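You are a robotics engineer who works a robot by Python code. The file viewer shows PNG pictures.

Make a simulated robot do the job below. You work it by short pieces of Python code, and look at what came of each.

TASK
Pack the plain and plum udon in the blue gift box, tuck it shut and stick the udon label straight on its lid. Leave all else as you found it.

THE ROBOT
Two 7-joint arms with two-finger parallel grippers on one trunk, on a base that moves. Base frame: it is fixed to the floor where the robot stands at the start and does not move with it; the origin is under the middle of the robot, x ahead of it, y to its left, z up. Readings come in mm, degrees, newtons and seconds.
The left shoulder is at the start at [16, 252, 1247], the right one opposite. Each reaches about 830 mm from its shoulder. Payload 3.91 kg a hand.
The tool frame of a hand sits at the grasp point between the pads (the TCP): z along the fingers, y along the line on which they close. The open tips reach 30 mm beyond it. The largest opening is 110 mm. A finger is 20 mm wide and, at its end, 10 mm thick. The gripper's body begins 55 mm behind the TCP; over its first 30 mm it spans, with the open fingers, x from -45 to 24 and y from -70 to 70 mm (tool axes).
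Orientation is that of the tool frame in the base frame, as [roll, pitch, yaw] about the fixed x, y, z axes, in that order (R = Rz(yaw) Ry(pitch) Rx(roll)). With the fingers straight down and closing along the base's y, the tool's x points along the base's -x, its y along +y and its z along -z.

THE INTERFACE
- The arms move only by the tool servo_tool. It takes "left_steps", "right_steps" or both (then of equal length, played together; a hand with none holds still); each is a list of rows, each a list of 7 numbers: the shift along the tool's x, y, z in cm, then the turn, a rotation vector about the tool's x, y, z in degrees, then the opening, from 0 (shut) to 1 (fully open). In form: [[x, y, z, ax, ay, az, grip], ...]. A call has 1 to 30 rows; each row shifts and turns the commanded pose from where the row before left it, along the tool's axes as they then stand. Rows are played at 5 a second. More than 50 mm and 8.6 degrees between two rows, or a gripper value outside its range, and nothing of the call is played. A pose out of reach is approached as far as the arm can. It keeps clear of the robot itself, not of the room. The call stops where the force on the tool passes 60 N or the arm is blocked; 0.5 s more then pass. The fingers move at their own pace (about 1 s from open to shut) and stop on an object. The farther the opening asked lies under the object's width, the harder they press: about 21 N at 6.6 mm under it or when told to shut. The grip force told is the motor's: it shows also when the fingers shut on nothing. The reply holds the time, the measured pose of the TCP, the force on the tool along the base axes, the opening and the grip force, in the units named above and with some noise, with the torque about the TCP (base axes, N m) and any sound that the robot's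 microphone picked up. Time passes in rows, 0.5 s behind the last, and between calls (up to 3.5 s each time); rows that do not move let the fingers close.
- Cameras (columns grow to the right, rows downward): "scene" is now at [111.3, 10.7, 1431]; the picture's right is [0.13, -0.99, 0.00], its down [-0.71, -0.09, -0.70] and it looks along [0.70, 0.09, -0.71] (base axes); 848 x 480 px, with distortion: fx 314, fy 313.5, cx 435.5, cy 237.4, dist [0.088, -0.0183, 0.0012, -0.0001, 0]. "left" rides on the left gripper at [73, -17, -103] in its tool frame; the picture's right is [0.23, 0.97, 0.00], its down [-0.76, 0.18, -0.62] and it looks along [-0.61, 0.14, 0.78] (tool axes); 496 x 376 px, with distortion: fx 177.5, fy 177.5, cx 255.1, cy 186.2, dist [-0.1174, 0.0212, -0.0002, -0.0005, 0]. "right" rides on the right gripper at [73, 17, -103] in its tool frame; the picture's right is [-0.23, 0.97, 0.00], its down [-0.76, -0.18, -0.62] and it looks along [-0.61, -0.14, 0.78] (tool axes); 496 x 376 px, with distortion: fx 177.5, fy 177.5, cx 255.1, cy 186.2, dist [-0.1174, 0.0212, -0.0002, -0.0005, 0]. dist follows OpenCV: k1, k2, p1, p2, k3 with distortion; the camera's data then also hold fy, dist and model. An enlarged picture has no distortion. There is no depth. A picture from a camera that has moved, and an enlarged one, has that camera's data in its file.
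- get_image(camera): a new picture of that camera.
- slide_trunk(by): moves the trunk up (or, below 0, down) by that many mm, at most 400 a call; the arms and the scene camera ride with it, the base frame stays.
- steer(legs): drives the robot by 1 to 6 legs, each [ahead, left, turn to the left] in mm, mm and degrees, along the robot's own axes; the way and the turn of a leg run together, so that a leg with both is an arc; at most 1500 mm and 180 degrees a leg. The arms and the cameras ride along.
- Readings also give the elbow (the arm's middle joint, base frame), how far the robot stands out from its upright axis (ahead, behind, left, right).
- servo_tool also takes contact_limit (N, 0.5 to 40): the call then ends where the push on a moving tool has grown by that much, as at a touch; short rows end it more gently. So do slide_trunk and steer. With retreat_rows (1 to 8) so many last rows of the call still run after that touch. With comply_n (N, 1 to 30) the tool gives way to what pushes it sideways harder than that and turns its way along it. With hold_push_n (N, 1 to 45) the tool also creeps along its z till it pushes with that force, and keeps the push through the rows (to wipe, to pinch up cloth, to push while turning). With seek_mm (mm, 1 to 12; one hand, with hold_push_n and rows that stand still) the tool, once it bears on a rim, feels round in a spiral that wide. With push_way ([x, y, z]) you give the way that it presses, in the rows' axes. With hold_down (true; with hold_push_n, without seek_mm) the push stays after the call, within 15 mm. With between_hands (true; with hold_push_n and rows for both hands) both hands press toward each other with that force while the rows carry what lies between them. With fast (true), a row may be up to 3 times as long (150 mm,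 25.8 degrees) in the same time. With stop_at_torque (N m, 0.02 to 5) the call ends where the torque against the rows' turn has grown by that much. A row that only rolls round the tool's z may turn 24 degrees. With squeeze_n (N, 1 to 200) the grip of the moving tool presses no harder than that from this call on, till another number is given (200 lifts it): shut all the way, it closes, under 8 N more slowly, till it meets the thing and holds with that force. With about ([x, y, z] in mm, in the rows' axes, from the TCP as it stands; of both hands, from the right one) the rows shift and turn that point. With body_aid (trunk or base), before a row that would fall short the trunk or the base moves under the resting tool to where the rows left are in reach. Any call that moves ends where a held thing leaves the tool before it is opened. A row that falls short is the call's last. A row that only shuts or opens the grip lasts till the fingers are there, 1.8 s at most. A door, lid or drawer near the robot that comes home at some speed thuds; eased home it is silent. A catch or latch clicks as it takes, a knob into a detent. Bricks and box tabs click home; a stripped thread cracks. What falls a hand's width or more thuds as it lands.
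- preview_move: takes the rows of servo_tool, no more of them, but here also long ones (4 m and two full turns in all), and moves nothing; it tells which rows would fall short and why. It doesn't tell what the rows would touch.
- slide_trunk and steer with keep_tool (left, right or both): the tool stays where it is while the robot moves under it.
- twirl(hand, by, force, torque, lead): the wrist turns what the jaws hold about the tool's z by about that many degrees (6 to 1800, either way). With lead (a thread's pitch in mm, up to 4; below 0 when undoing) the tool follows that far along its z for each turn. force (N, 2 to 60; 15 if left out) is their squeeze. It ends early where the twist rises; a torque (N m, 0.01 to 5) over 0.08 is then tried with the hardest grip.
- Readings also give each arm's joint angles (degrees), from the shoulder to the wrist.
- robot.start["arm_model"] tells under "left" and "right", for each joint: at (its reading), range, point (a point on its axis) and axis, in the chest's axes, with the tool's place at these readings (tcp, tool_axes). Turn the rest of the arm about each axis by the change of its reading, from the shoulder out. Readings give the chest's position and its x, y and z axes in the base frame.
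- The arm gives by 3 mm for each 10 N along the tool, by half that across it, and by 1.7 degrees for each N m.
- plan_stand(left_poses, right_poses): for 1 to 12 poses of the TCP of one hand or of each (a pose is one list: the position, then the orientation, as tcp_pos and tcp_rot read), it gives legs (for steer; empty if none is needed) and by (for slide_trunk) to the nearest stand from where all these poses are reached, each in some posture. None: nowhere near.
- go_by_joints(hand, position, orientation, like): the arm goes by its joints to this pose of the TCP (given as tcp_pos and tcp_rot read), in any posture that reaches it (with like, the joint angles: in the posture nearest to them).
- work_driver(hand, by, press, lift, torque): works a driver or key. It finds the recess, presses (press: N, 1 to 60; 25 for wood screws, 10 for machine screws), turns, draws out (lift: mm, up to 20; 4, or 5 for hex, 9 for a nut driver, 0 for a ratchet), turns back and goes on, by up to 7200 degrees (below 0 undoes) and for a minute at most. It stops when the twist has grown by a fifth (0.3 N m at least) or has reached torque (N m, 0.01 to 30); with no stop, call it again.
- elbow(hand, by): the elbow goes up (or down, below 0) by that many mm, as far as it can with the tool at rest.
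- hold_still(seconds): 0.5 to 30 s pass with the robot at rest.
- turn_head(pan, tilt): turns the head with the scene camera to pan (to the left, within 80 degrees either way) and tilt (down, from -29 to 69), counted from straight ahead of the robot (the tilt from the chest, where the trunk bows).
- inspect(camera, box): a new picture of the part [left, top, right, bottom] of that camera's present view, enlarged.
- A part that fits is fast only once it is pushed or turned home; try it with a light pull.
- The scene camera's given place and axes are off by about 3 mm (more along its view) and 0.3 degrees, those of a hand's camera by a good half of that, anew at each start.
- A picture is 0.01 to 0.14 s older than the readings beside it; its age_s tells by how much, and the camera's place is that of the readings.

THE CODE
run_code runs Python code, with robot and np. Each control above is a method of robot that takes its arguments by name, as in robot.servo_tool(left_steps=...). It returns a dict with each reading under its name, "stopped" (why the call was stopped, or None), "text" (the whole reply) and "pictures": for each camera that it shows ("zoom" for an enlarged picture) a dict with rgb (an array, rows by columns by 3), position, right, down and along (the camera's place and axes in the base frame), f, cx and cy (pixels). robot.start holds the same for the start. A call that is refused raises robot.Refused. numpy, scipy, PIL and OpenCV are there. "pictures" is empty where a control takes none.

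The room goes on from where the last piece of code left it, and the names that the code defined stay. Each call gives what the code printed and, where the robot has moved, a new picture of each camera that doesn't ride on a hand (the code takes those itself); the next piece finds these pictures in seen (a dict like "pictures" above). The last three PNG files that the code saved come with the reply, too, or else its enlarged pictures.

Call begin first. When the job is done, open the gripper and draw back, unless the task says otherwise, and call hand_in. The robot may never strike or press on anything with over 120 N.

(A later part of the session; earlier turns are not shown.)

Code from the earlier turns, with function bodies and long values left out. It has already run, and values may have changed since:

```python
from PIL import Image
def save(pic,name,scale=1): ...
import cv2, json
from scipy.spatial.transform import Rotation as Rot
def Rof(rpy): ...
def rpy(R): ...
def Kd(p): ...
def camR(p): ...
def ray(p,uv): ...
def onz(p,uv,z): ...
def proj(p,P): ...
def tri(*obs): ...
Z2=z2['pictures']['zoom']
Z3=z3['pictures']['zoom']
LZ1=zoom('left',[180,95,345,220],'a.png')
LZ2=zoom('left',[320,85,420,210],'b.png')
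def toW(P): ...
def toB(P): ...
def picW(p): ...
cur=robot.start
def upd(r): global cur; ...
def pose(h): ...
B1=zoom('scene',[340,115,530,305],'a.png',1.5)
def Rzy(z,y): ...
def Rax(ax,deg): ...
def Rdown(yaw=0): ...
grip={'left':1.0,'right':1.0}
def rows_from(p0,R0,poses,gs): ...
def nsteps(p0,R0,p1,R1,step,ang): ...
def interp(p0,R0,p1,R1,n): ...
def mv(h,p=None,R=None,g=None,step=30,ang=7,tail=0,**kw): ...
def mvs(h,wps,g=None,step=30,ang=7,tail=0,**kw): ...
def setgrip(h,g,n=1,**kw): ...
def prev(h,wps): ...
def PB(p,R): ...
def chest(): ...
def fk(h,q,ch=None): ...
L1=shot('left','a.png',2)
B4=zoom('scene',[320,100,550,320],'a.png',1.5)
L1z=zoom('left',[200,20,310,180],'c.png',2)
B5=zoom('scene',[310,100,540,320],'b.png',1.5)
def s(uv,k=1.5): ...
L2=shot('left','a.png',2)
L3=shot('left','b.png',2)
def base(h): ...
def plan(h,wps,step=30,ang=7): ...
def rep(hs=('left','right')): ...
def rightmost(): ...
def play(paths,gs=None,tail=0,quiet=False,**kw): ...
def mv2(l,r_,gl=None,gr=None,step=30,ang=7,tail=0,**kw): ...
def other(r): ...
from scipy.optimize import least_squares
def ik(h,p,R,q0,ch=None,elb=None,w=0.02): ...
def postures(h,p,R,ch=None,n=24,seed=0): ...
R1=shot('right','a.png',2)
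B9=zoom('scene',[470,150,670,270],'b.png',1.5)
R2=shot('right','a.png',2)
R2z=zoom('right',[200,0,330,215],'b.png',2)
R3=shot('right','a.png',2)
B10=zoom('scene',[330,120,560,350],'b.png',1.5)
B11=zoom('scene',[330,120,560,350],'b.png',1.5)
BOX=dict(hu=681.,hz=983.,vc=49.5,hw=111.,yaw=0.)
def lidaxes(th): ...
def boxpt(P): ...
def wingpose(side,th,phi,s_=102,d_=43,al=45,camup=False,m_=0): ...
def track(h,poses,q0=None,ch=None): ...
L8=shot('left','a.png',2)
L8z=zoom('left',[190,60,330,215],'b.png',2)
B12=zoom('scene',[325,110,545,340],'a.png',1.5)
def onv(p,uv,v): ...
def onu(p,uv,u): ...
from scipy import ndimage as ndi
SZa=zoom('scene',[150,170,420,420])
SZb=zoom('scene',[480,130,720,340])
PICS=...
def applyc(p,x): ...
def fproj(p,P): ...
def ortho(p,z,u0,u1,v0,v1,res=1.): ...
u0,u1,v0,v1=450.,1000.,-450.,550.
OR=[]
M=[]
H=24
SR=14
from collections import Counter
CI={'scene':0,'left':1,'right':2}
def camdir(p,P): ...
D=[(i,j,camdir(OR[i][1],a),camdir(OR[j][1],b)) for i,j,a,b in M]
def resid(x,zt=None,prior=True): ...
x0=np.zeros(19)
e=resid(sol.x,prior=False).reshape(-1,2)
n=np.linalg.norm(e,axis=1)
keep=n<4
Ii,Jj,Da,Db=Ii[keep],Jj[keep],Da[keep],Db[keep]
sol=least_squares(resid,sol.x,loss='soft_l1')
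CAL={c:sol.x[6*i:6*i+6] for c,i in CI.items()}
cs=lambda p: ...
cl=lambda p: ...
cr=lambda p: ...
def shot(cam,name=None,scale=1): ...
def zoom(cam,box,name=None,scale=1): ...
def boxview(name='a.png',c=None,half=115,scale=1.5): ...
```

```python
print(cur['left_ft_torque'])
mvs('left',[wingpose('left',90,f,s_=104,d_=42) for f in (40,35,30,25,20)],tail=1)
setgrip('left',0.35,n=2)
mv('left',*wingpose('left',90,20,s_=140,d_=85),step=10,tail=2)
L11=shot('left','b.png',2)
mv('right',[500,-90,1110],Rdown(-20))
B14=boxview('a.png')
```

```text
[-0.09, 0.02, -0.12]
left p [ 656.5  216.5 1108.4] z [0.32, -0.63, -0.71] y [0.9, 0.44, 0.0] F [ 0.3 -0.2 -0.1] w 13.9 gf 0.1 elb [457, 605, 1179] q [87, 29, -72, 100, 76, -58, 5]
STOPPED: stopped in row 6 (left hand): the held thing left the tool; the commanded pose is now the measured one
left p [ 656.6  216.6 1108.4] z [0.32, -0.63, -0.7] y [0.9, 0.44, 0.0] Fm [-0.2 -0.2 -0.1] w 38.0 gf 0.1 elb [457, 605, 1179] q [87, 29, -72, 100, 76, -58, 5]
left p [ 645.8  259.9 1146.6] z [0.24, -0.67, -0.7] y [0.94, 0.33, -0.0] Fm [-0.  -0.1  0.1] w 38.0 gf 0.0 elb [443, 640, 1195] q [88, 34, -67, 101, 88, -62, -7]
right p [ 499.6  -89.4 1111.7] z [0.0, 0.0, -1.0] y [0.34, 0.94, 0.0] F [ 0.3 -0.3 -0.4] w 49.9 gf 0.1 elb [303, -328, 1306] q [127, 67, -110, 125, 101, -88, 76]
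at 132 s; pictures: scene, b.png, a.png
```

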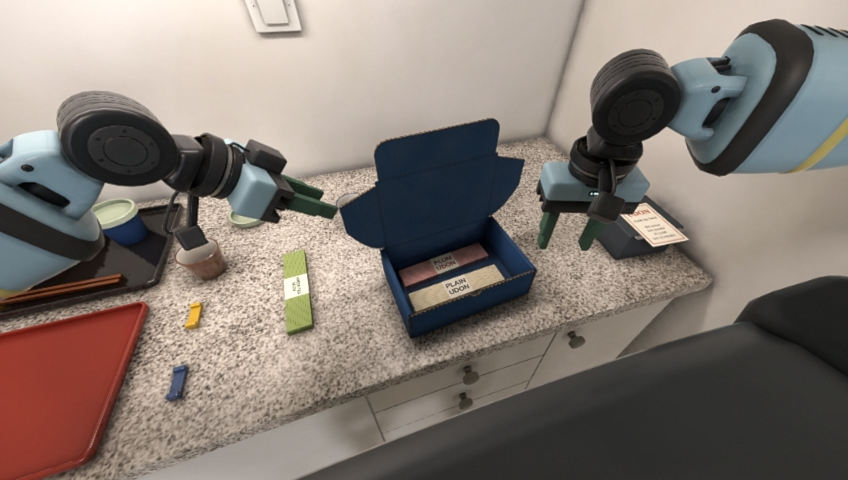

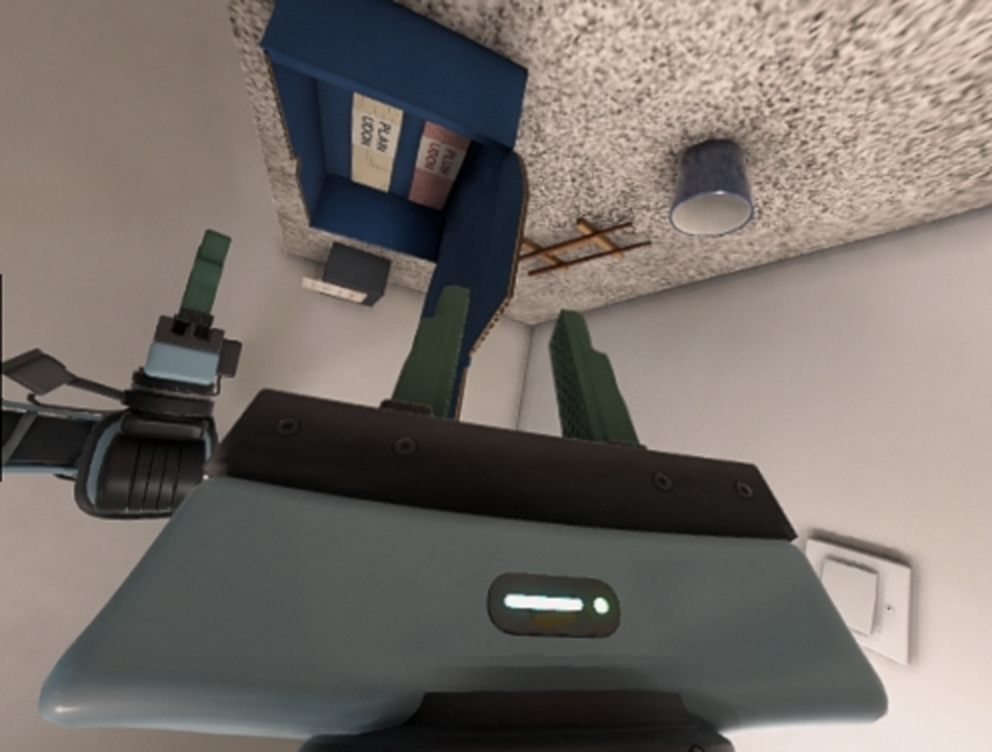

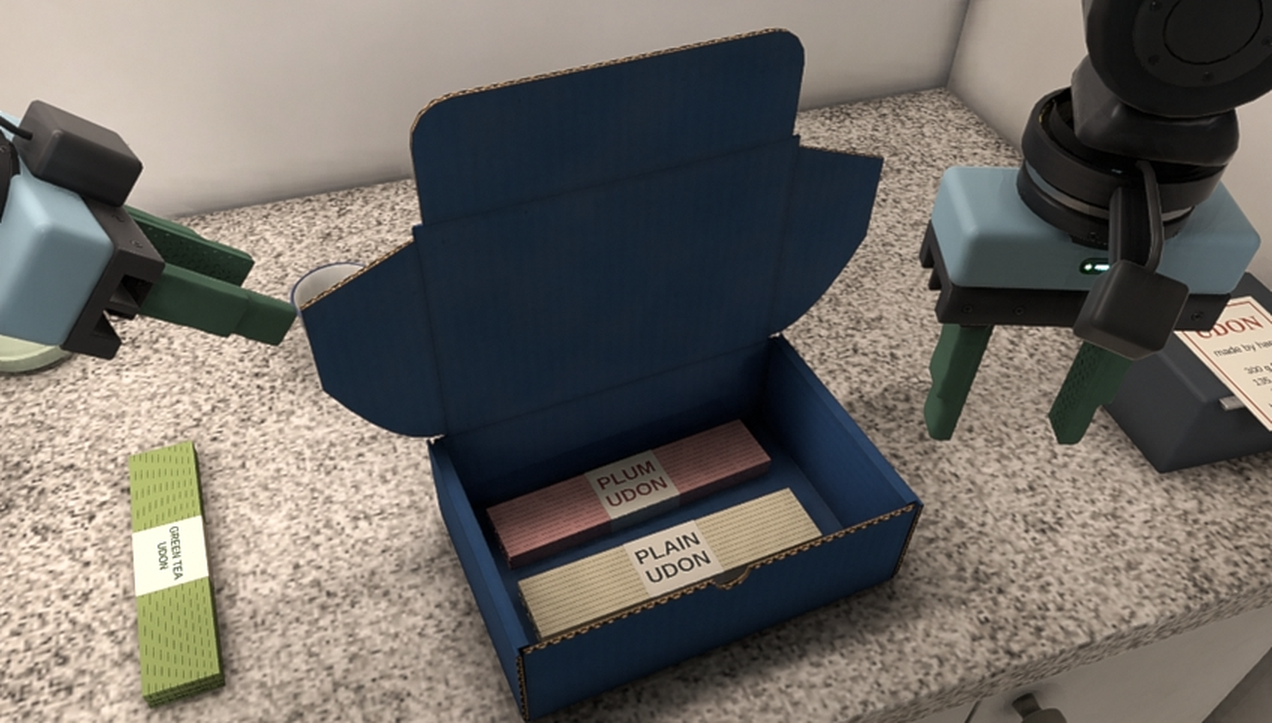

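```python
BOX.update(th=90.,fl=0.,fr=0.,ps=0.)
LL=156.;FD=64.;WD=63.5;BD=157.5;BW=123.7
def model(B=None):
    B=B or BOX;sv,nv=lidaxes(B['th']);P={}
    for k,sg,f in(('L',1,B['fl']),('R',-1,B['fr'])):
        ov=np.array([0,sg,0.]);f=np.radians(f);dv=ov*np.cos(f)+nv*np.sin(f)
        P['FT'+k]=np.array([-BD,sg*BW,.5]);P['FB'+k]=np.array([-BD,sg*BW,-73.]);P['BT'+k]=np.array([1.5,sg*BW,0]);P['BB'+k]=np.array([1.5,sg*BW,-73.])
        P['H'+k]=ov*B['hw'];P['lid'+k]=ov*B['hw']+sv*LL;P['root'+k]=ov*B['hw']+sv*148
        P['tip'+k]=ov*B['hw']+sv*125+dv*WD;P['low'+k]=ov*B['hw']+sv*68+dv*WD;P['mid'+k]=ov*B['hw']+sv*22+dv*32
        fv=sv*np.cos(np.radians(B['ps']))+nv*np.sin(np.radians(B['ps']))
        P['fb'+k]=ov*108+sv*LL;P['fs'+k]=ov*106+sv*LL+fv*46;P['ft'+k]=ov*90+sv*LL+fv*FD
        P['N'+k]=np.array([-BD,sg*11,.5])
    Rz=Rax([0,0,1],B['yaw']);o=np.array([B['hu'],B['vc'],B['hz']])
    return {k:o+Rz@v for k,v in P.items()}
LINES=[['FTL','FTR','FBR','FBL','FTL','BTL','BBL','FBL'],['FTR','BTR','BBR','FBR'],['HL','lidL','lidR','HR','HL'],['rootL','tipL','lowL','midL','HL'],['rootR','tipR','lowR','midR','HR'],['fbL','fsL','ftL','ftR','fsR','fbR']]
def overlay(p,name,scale=1.5,B=None,extra=None):
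    im=cv2.resize(p['rgb'],None,fx=scale,fy=scale,interpolation=cv2.INTER_CUBIC);P=model(B)
    for L in LINES:
        for a,b in zip(L,L[1:]):
            uv=fproj(p,np.linspace(P[a],P[b],8))
            if uv.min()<-5000: continue
            cv2.polylines(im,[np.round((uv+.5)*scale-.5).astype(np.int32)],False,(255,255,0),1,cv2.LINE_AA)
    Image.fromarray(im).save(name)
def fitbox(obs,keys):
    def mk(x):
        B=dict(BOX);B.update(zip(keys,map(float,x)));return B
    def f(x):
        P=model(mk(x));e=[]
        for p,sc,d in obs:
            for k,uv in d.items():
                o,v=ray(p,s(uv,sc));w=P[k]-o;e+=list(w-v*(w@v))
        return np.array(e)
    r=least_squares(f,[BOX[k] for k in keys]);BOX.update(mk(r.x))
    print({k:round(v,1) for k,v in BOX.items()},'res',np.round(np.linalg.norm(r.fun.reshape(-1,3),axis=1),1))
fitbox([(B14,1.5,dict(FTL=(519,651),FBL=(527,720),FTR=(921,504),lidL=(413,227),lidR=(799,135),tipL=(299,309),lowL=(322,391),tipR=(883,157))),
        (L11,2,dict(FTL=(261,44),BBL=(527,70),FTR=(311,226),tipL=(514,293),lidL=(468,362)))],['hu','vc','yaw','th','fl','fr'])
overlay(B14,'a.png');overlay(L11,'b.png',2)
```

```text
{'hu': 677.5, 'hz': 983.5, 'vc': 46.3, 'hw': 112.0, 'yaw': 5.6, 'th': 90.6, 'fl': 1.1, 'fr': 1.0, 'ps': 0.0} res [1.5 1.3 1.3 0.5 1.3 0.9 1.8 1.  1.6 0.6 1.1 2.6 3.3]
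at 132 s; pictures: a.png, b.png
```

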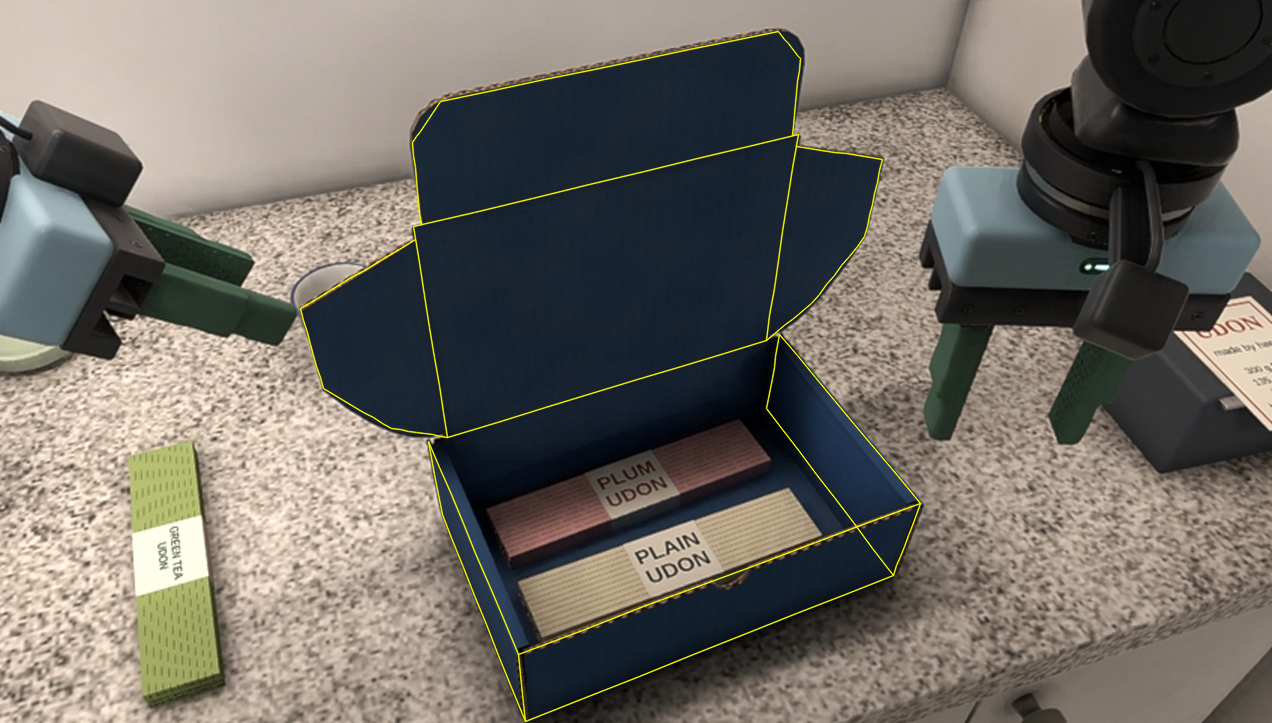

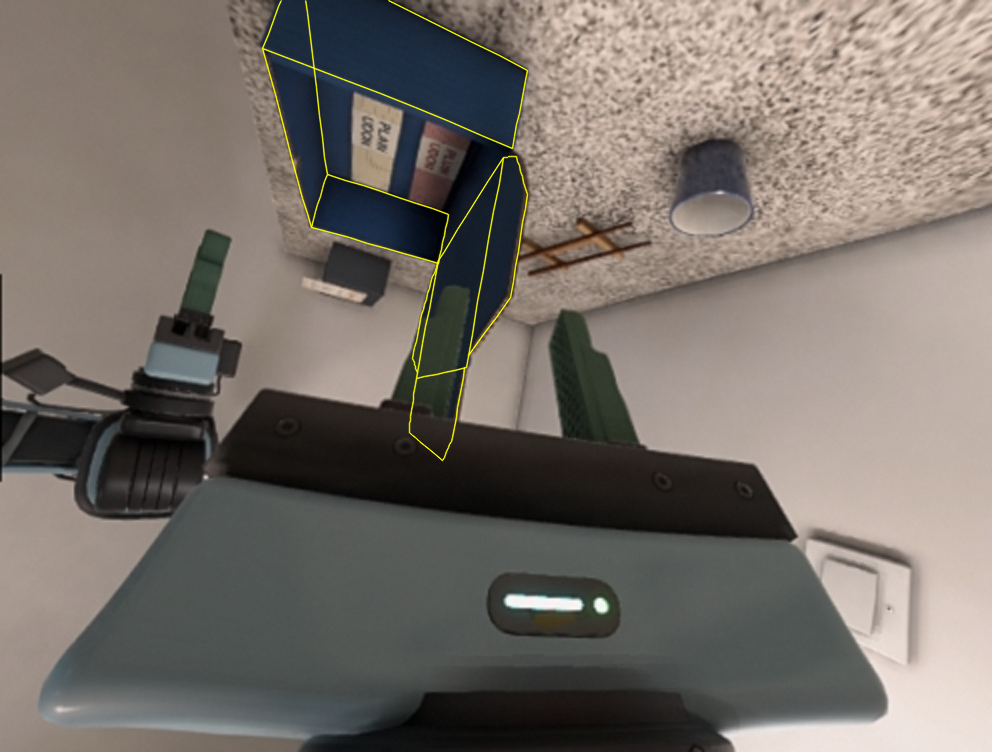

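```python
TH0=90.6
pr,Rr=wingpose('right',TH0,0,s_=142,d_=85)
mv('left',*wingpose('left',TH0,0,s_=142,d_=85),step=15,g=0.27)
mv('right',[560,-170,1150],Rax([1,0,0],15)@Rdown(10),step=25,ang=6,g=0.27)
print(rightmost())
mv('right',[640,-210,1170],Rax([1,0,0],35)@Rdown(55),step=25,ang=6)
print(rightmost())
mv('right',pr+[0,-20,15],Rr,step=25,ang=6)
mv('right',pr,Rr,step=15,tail=2)
R6=shot('right');L12=shot('left');overlay(R6,'a.png',2);overlay(L12,'b.png',2)
```

```text
left p [ 657.6  262.4 1146.2] z [0.06, -0.71, -0.7] y [1.0, 0.1, -0.01] F [-1.4  0.6 -0.5] w 29.7 gf 0.1 elb [451, 620, 1187] q [88, 31, -64, 90, 101, -69, -30]
right p [ 560.7 -169.5 1151.3] z [-0.0, 0.26, -0.97] y [-0.17, 0.95, 0.26] F [0.1 0.4 0.3] w 30.1 gf 0.1 elb [278, -339, 1293] q [125, 72, -105, 101, 112, -89, 20]
-405.3438322227132
right p [ 639.9 -211.2 1170.8] z [0.0, 0.57, -0.82] y [-0.82, 0.47, 0.33] F [ 0.3  0.1 -0.4] w 30.1 gf 0.1 elb [335, -315, 1289] q [117, 63, -100, 68, 130, -92, -47]
-402.3438322227132
right p [ 700.5 -191.4 1162.8] z [-0.08, 0.7, -0.71] y [-1.0, -0.1, 0.01] F [-0.5 -1.1 -0.2] w 30.1 gf 0.0 elb [419, -242, 1269] q [107, 44, -91, 34, 134, -105, -97]
right p [ 700.  -170.8 1148.3] z [-0.08, 0.7, -0.71] y [-1.0, -0.1, 0.01] Fm [ 0.3  0.  -0.2] w 30.1 gf 0.1 elb [410, -253, 1264] q [106, 46, -93, 42, 137, -100, -94]
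at 140 s; pictures: scene, a.png, b.png
```

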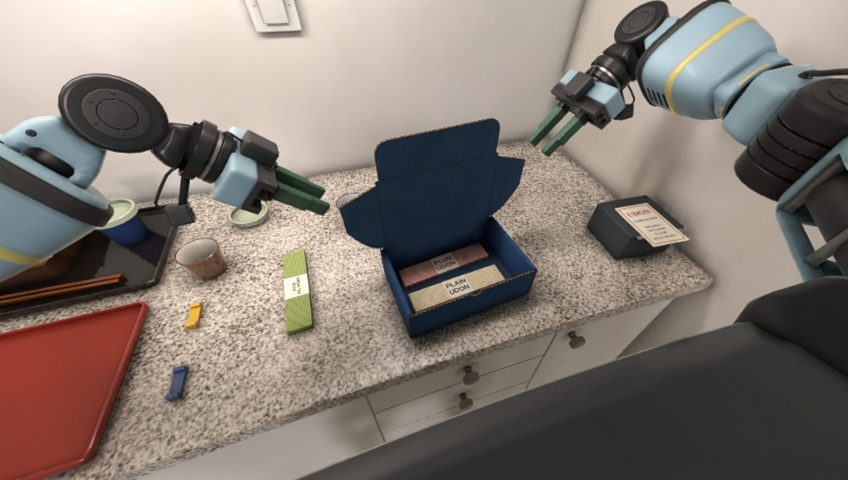

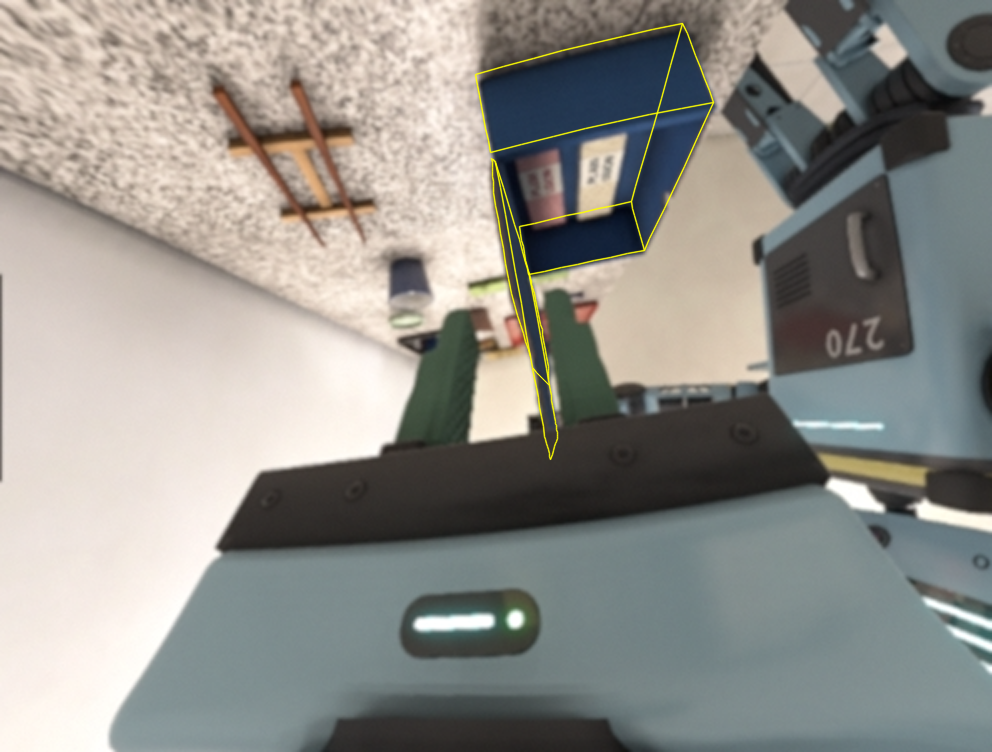

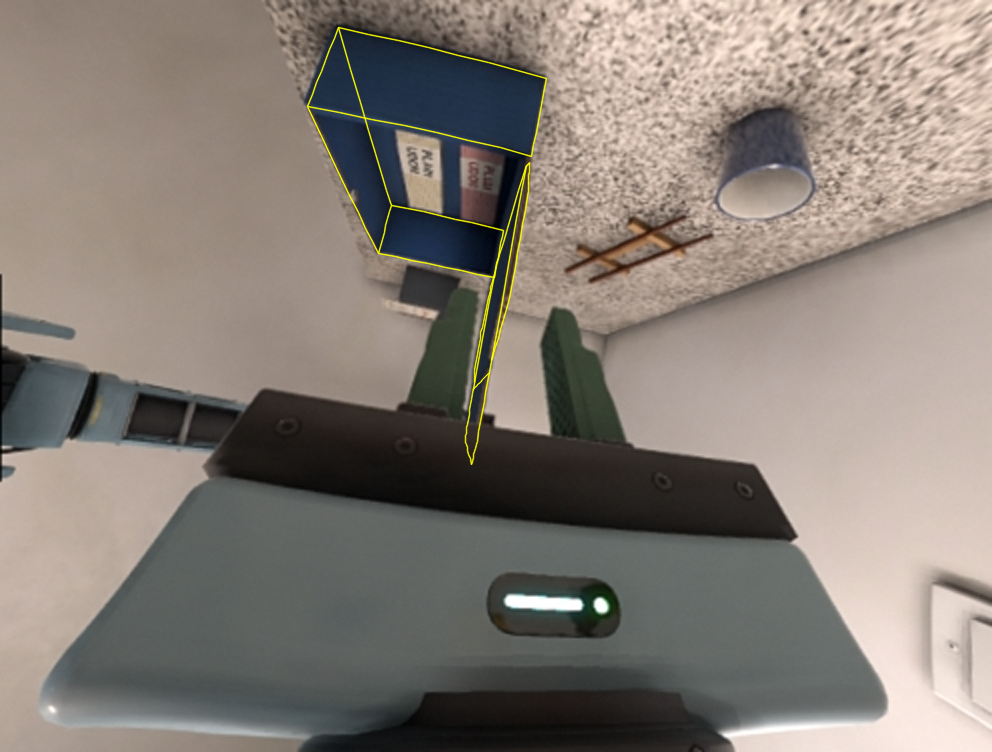

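```python
GS=dict(s_=99,d_=33)
mv2(wingpose('left',TH0,0,**GS),wingpose('right',TH0,0,**GS),step=12,tail=1)
grip.update(left=0.,right=0.)
upd(robot.servo_tool(left_steps=[[0]*7]*3,right_steps=[[0]*7]*3,squeeze_n=15));rep()
def wtorque(h,n=4):
    T=[];F=[]
    for i in range(n):
        r=robot.servo_tool(**{h+'_steps':[[0,0,0,0,0,0,grip[h]]]}) if False else robot.hold_still(seconds=0.5)
        T.append([toW(r[k+'_ft_torque']) for k in('left','right')]);F.append([toW(r[k+'_mean force']) for k in('left','right')])
    upd(r);T=np.mean(T,0);F=np.mean(F,0);P=model();sv=(P['lidL']-P['HL'])/LL
    out=[]
    for i,(k,H) in enumerate((('left','HL'),('right','HR'))):
        out.append(round(float((T[i]+np.cross((pose(k)[0]-P[H])/1000,F[i]))@sv),3))
    print('crease torque',out,'F',F[0],F[1],'w',cur['left_width'],cur['right_width'])
def wings(seq,tail=0,**kw):
    # seq: list of dict updates to BOX (th, fl, fr, yaw, hu, vc, al)
    PL=[];PR=[]
    for d in seq:
        BOX.update(d);al=BOX.get('al',45)
        PL.append(wingpose('left',BOX['th'],BOX['fl'],al=al,**GS));PR.append(wingpose('right',BOX['th'],BOX['fr'],al=al,**GS))
    return play({'left':PL,'right':PR},tail=tail,**kw)
def ramp(n,**tg):
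    st={k:BOX.get(k,45) for k in tg}
    return [{k:st[k]+(tg[k]-st[k])*t for k in tg} for t in np.arange(1,n+1)/n]
BOX.update(fl=0.,fr=0.,al=45)
wtorque('left')
wings(ramp(6,yaw=0,hu=681,vc=48,th=90),tail=1);wtorque('left')
for f in(15,30,45):
    r=wings(ramp(5,fl=f,fr=f));wtorque('left')
    if r['stopped']:break
B15=boxview(None);overlay(B15,'a.png')
overlay(shot('left'),'b.png',2);overlay(shot('right'),'c.png',2)
```

```text
left p [ 662.3  210.3 1104.2] z [0.06, -0.71, -0.7] y [1.0, 0.09, -0.01] F [-0.7 -0.1 -1.2] w 29.7 gf 0.2 elb [464, 581, 1172] q [86, 24, -68, 86, 97, -64, -30]
right p [ 695.7 -119.9 1104.1] z [-0.08, 0.7, -0.71] y [-1.0, -0.1, 0.01] F [-1.   0.4 -0.5] w 30.1 gf 0.1 elb [400, -264, 1246] q [101, 48, -91, 56, 136, -88, -89]
left p [ 662.5  210.4 1104. ] z [0.06, -0.71, -0.7] y [1.0, 0.09, -0.01] Fm [0.4 0.1 0. ] w 2.6 gf 13.0 elb [464, 583, 1173] q [86, 24, -68, 86, 97, -64, -30]
right p [ 695.6 -119.9 1104. ] z [-0.07, 0.7, -0.71] y [-1.0, -0.09, 0.01] Fm [-0.1 -0.2  0.2] w 2.3 gf 12.4 elb [400, -264, 1246] q [101, 48, -91, 56, 136, -88, -89]
crease torque [0.031, 0.022] F [0.1 0.2 0.1] [0.3 0.1 0. ] w 2.6 2.3
left p [ 679.2  213.9 1105.9] z [-0.01, -0.71, -0.7] y [1.0, -0.01, -0.01] F [-0.3  1.9  0.4] w 2.6 gf 12.4 elb [468, 566, 1172] q [86, 21, -67, 77, 101, -69, -41]
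right p [ 682.1 -118.9 1103.7] z [-0.0, 0.71, -0.71] y [-1.0, 0.0, 0.0] F [-0.1 -1.  -0.5] w 2.3 gf 12.8 elb [375, -288, 1245] q [101, 55, -91, 67, 135, -81, -82]
crease torque [0.037, -0.013] F [-1.   1.  -0.1] [ 0.2 -1.7  0.1] w 2.6 2.3
left p [ 665.8  213.  1104.8] z [0.18, -0.69, -0.7] y [0.97, 0.25, -0.0] F [1.5 0.3 1. ] w 2.9 gf 13.2 elb [461, 592, 1175] q [86, 26, -70, 91, 88, -60, -17]
right p [ 665.7 -116.1 1105.4] z [0.18, 0.68, -0.71] y [-0.97, 0.26, -0.0] F [ 0.7 -0.9  0.1] w 2.8 gf 12.8 elb [331, -319, 1255] q [103, 64, -94, 83, 131, -65, -66]
crease torque [-0.064, 0.08] F [0.6 1.2 0.2] [-0.2 -1.2  0.1] w 2.5 2.8
left p [ 653.8  207.  1104.9] z [0.35, -0.62, -0.7] y [0.87, 0.5, -0.0] F [0.7 1.8 0.1] w 2.4 gf 12.9 elb [461, 598, 1181] q [88, 28, -74, 101, 71, -57, 12]
right p [ 654.1 -110.5 1104.8] z [0.35, 0.62, -0.7] y [-0.87, 0.49, -0.0] F [-1.2 -1.5  0. ] w 2.8 gf 13.4 elb [299, -336, 1253] q [105, 70, -96, 96, 121, -52, -46]
crease torque [-0.095, 0.127] F [0.7 2.2 0.1] [-0.2 -1.9  0.1] w 2.4 2.6
left p [ 643.7  198.  1106.2] z [0.5, -0.51, -0.71] y [0.71, 0.7, -0.0] F [0.  3.5 0.8] w 2.4 gf 12.7 elb [466, 585, 1180] q [87, 25, -75, 107, 54, -65, 37]
right p [ 644.7 -102.8 1103.9] z [0.5, 0.5, -0.71] y [-0.71, 0.71, 0.0] F [-0.4 -2.5 -0.3] w 2.4 gf 12.9 elb [276, -343, 1259] q [110, 74, -102, 108, 103, -42, -16]
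crease torque [-0.119, 0.101] F [0.3 3.  0. ] [-0.2 -2.5 -0. ] w 2.6 2.4
at 159 s; pictures: scene, a.png, b.png, c.png
```

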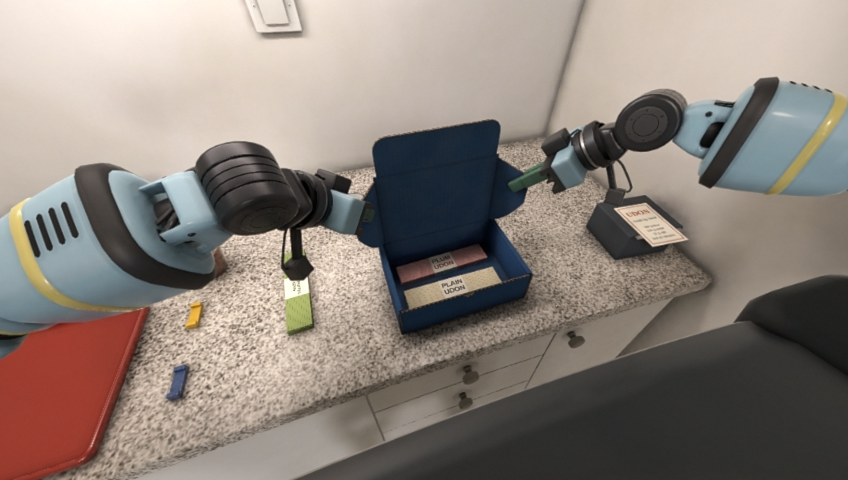

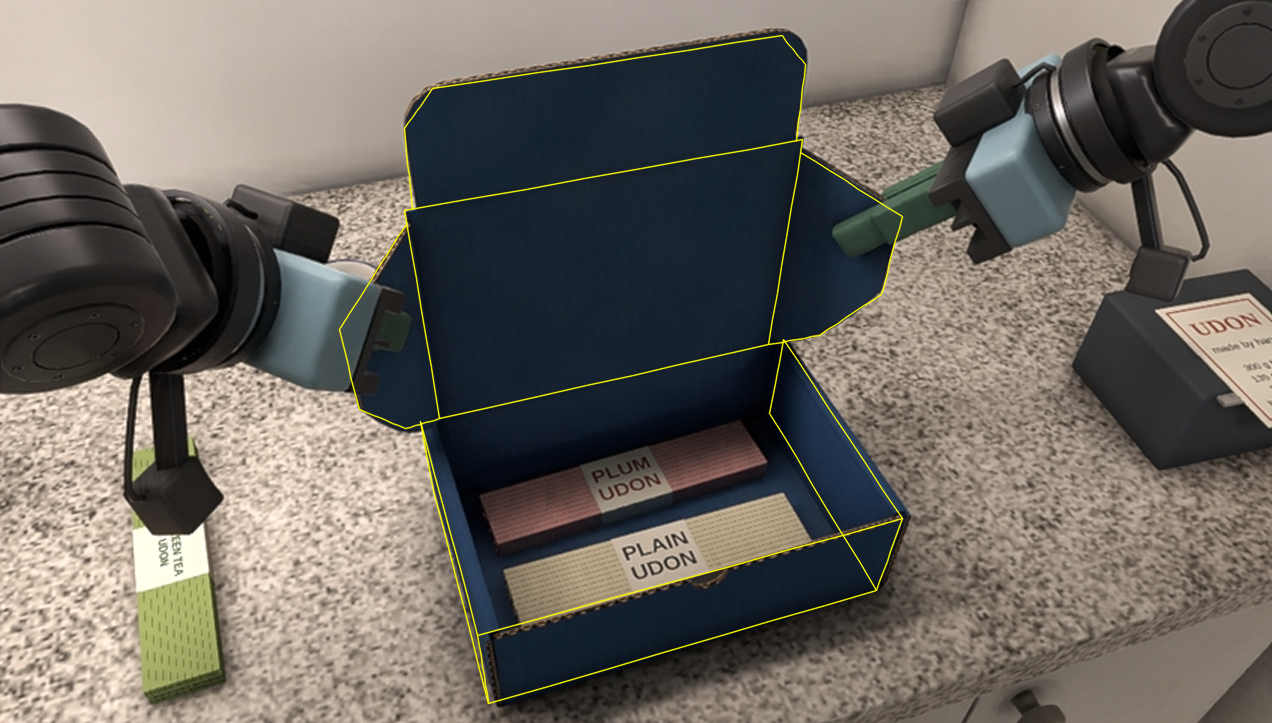

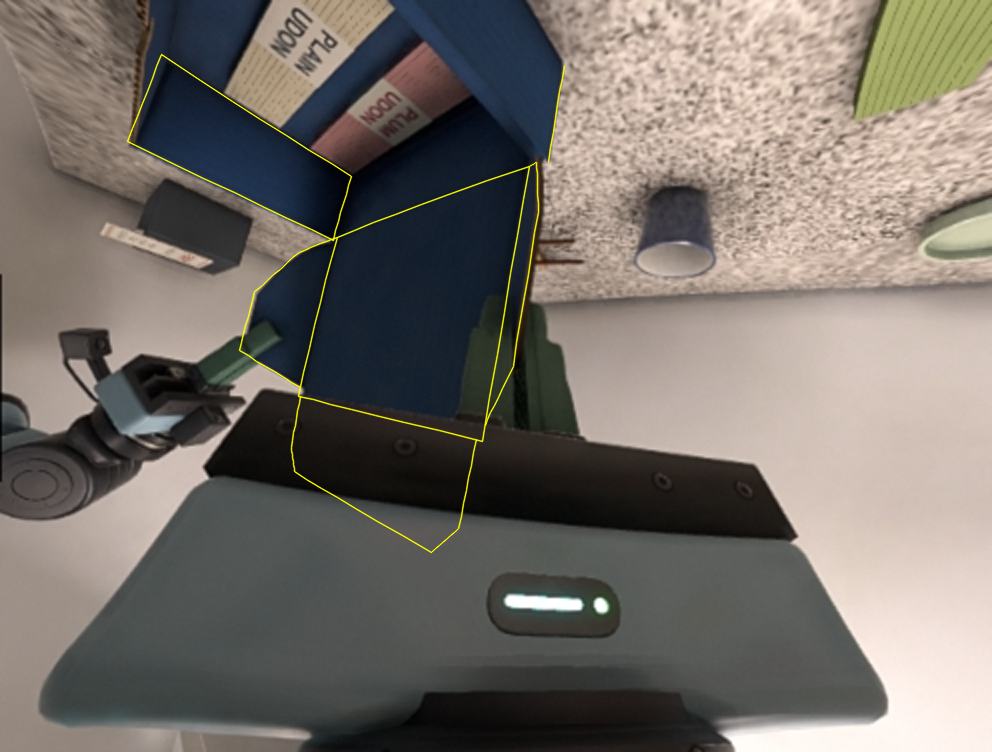

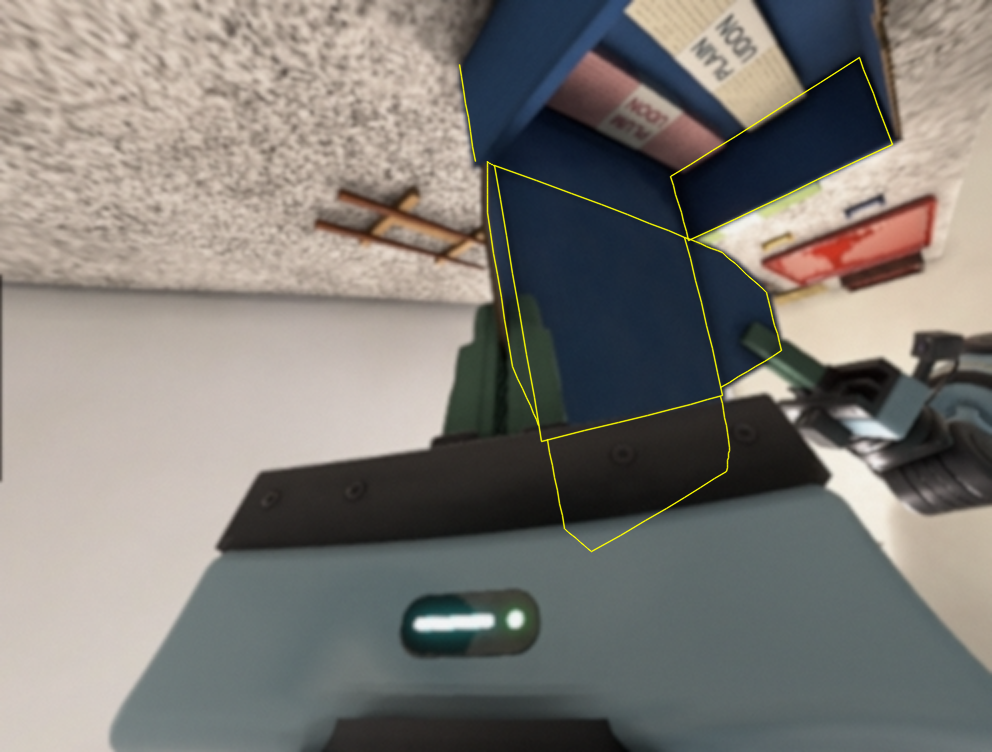

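```python
for f in(60,75,90):
    r=wings(ramp(5,fl=f,fr=f));wtorque('left',2)
    if r['stopped'] or abs(cur['left_ft_force'][1])>12:break
B15=boxview(None);overlay(B15,'a.png')
overlay(shot('left'),'b.png',2);overlay(shot('right'),'c.png',2)
```

```text
left p [ 634.8  186.8 1105.8] z [0.61, -0.36, -0.7] y [0.5, 0.86, -0.0] F [-0.3  3.6 -0.6] w 2.6 gf 12.8 elb [476, 552, 1181] q [88, 19, -77, 109, 43, -77, 57]
right p [ 634.4  -91.1 1104.7] z [0.61, 0.35, -0.71] y [-0.5, 0.87, -0.0] F [-0.  -3.5 -1.3] w 2.4 gf 13.2 elb [276, -345, 1260] q [111, 74, -103, 118, 77, -43, 20]
crease torque [-0.128, 0.073] F [0.3 3.6 0.4] [-0.2 -2.9  0.1] w 2.6 2.4
left p [ 629.5  173.7 1105.2] z [0.68, -0.18, -0.71] y [0.26, 0.97, -0.0] F [0.7 2.8 0. ] w 2.6 gf 12.8 elb [483, 513, 1180] q [89, 12, -78, 107, 37, -90, 73]
right p [ 630.4  -78.9 1104.4] z [0.69, 0.18, -0.71] y [-0.26, 0.97, -0.0] F [-0.4 -3.   0.2] w 2.4 gf 12.5 elb [295, -341, 1264] q [112, 71, -104, 125, 57, -52, 51]
crease torque [-0.111, 0.093] F [ 0.9  2.8 -0. ] [-0.5 -2.6  0.1] w 2.6 2.4
left p [ 627.6  158.7 1105.1] z [0.71, 0.0, -0.7] y [-0.0, 1.0, 0.0] F [2.3 1.8 2.6] w 2.6 gf 13.0 elb [485, 462, 1178] q [89, 3, -79, 100, 33, -101, 84]
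right p [ 628.2  -65.8 1104.5] z [0.71, -0.0, -0.7] y [0.0, 1.0, -0.0] F [-0.3 -3.  -0.9] w 2.4 gf 12.5 elb [322, -323, 1270] q [112, 65, -104, 128, 48, -66, 74]
crease torque [-0.103, 0.041] F [1.2 2.8 2.4] [-0.2 -2.  -0.4] w 2.6 2.4
at 166 s; pictures: scene, a.png, b.png, c.png
```

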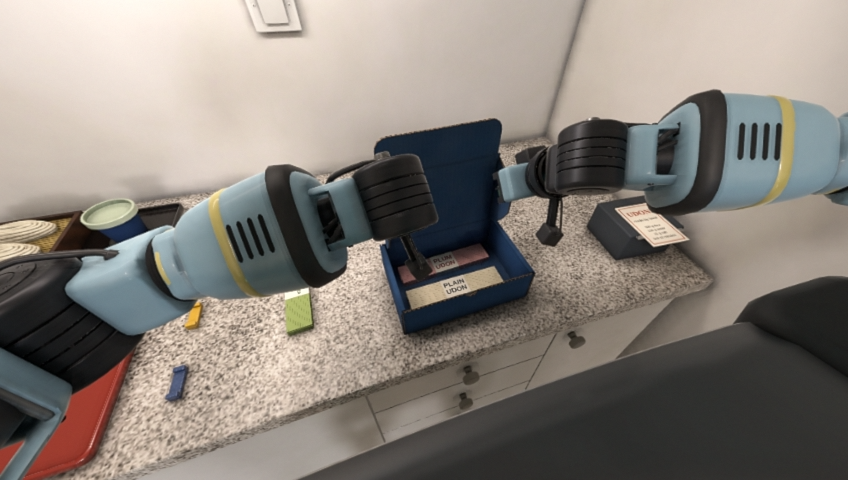

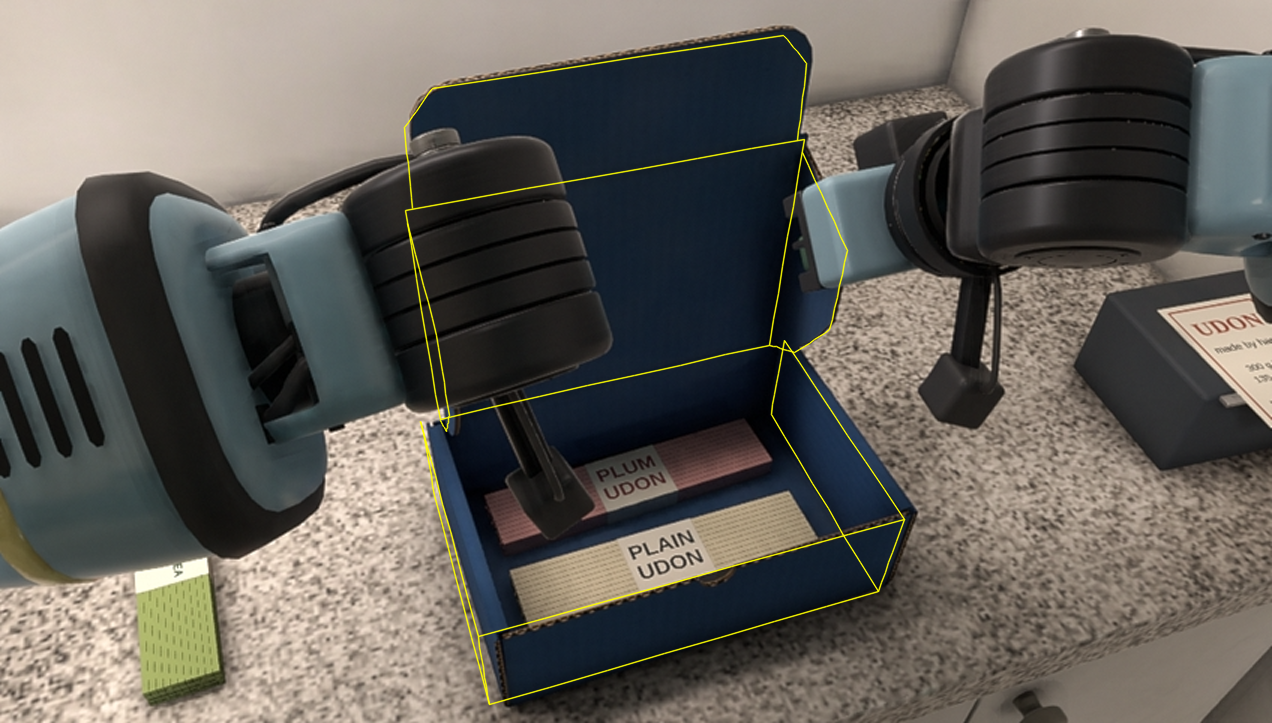

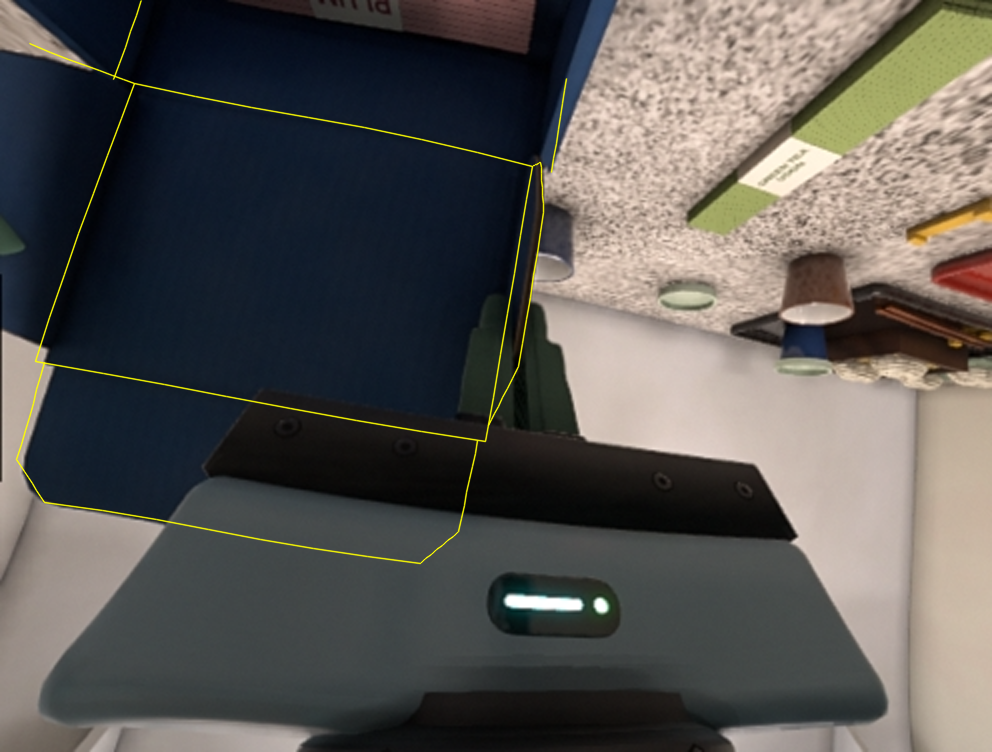

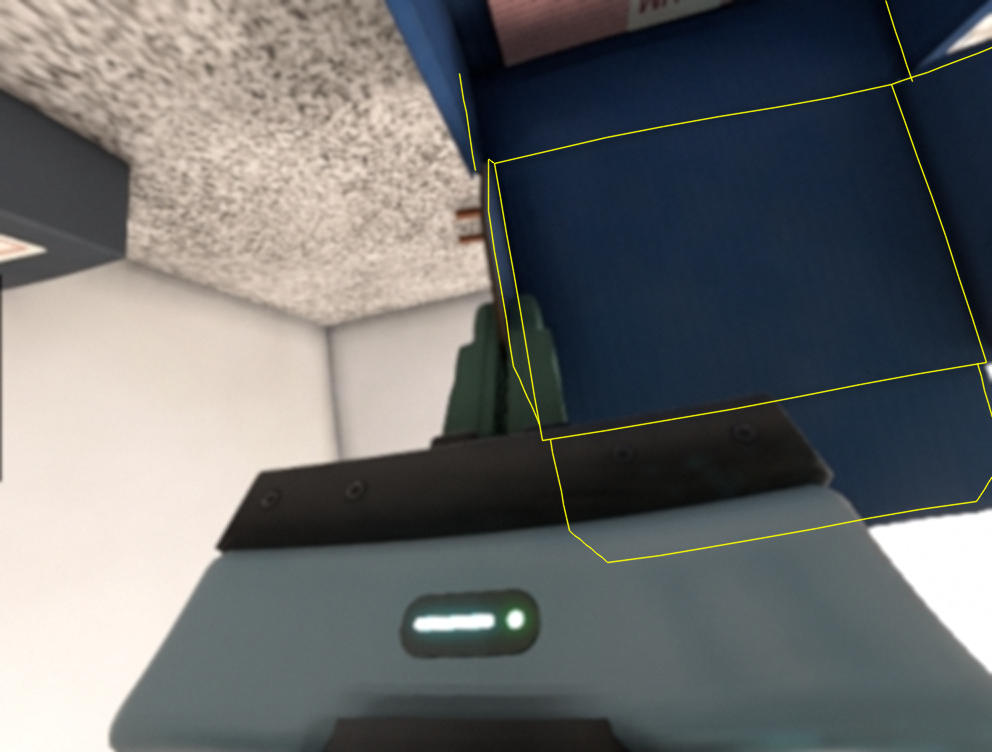

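```python
r=wings(ramp(4,fr=76))
r=upd(robot.elbow(hand='left',by=70));rep('left')
prev('left',[wingpose('left',90,f,**GS) for f in(100,110,120)])
r=wings(ramp(5,fl=105));wtorque('left',2)
r=wings(ramp(5,fl=119));wtorque('left',3)
B15=boxview('a.png')
overlay(shot('left'),'b.png',2);overlay(shot('right'),'c.png',2)
```

```text
left p [ 627.6  158.9 1105.1] z [0.71, 0.0, -0.7] y [-0.0, 1.0, 0.0] F [0.5 2.7 2.2] w 2.6 gf 13.2 elb [485, 462, 1178] q [89, 3, -79, 100, 33, -102, 84]
right p [ 629.   -77.2 1104.6] z [0.69, 0.17, -0.71] y [-0.23, 0.97, -0.0] F [ 0.8 -3.5 -0.5] w 2.6 gf 13.0 elb [294, -340, 1265] q [112, 71, -104, 125, 56, -53, 53]
left p [ 627.2  158.6 1104.9] z [0.71, 0.0, -0.7] y [-0.0, 1.0, 0.0] F [-0.5  3.8  3.1] w 2.6 gf 12.8 elb [495, 467, 1249] q [102, 4, -92, 100, 45, -93, 95]
every row is in reach
left p [ 629.2  145.7 1105. ] z [0.69, 0.18, -0.71] y [-0.25, 0.97, -0.0] F [1.  3.5 1.7] w 2.6 gf 12.7 elb [488, 420, 1247] q [101, -4, -92, 90, 47, -102, 104]
right p [ 628.6  -77.  1104.6] z [0.69, 0.17, -0.71] y [-0.24, 0.97, -0.0] F [-0.3 -4.4 -0.6] w 2.6 gf 12.9 elb [293, -339, 1267] q [112, 71, -104, 125, 56, -53, 53]
crease torque [-0.069, 0.027] F [-0.   2.8  2.4] [ 0.3 -3.6 -0.1] w 2.6 2.5
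left p [ 633.8  133.9 1104.8] z [0.62, 0.34, -0.71] y [-0.48, 0.88, -0.0] F [1.9 4.5 2.7] w 2.6 gf 13.2 elb [475, 375, 1255] q [102, -12, -93, 77, 51, -107, 112]
right p [ 628.9  -77.5 1104.5] z [0.69, 0.17, -0.71] y [-0.24, 0.97, -0.0] F [-0.1 -4.3 -1.7] w 2.8 gf 13.1 elb [294, -337, 1266] q [112, 71, -104, 125, 56, -53, 53]
crease torque [-0.111, 0.029] F [0.7 3.8 3.6] [-0.3 -3.8 -2.2] w 2.6 2.8
at 174 s; pictures: scene, a.png, b.png, c.png
```

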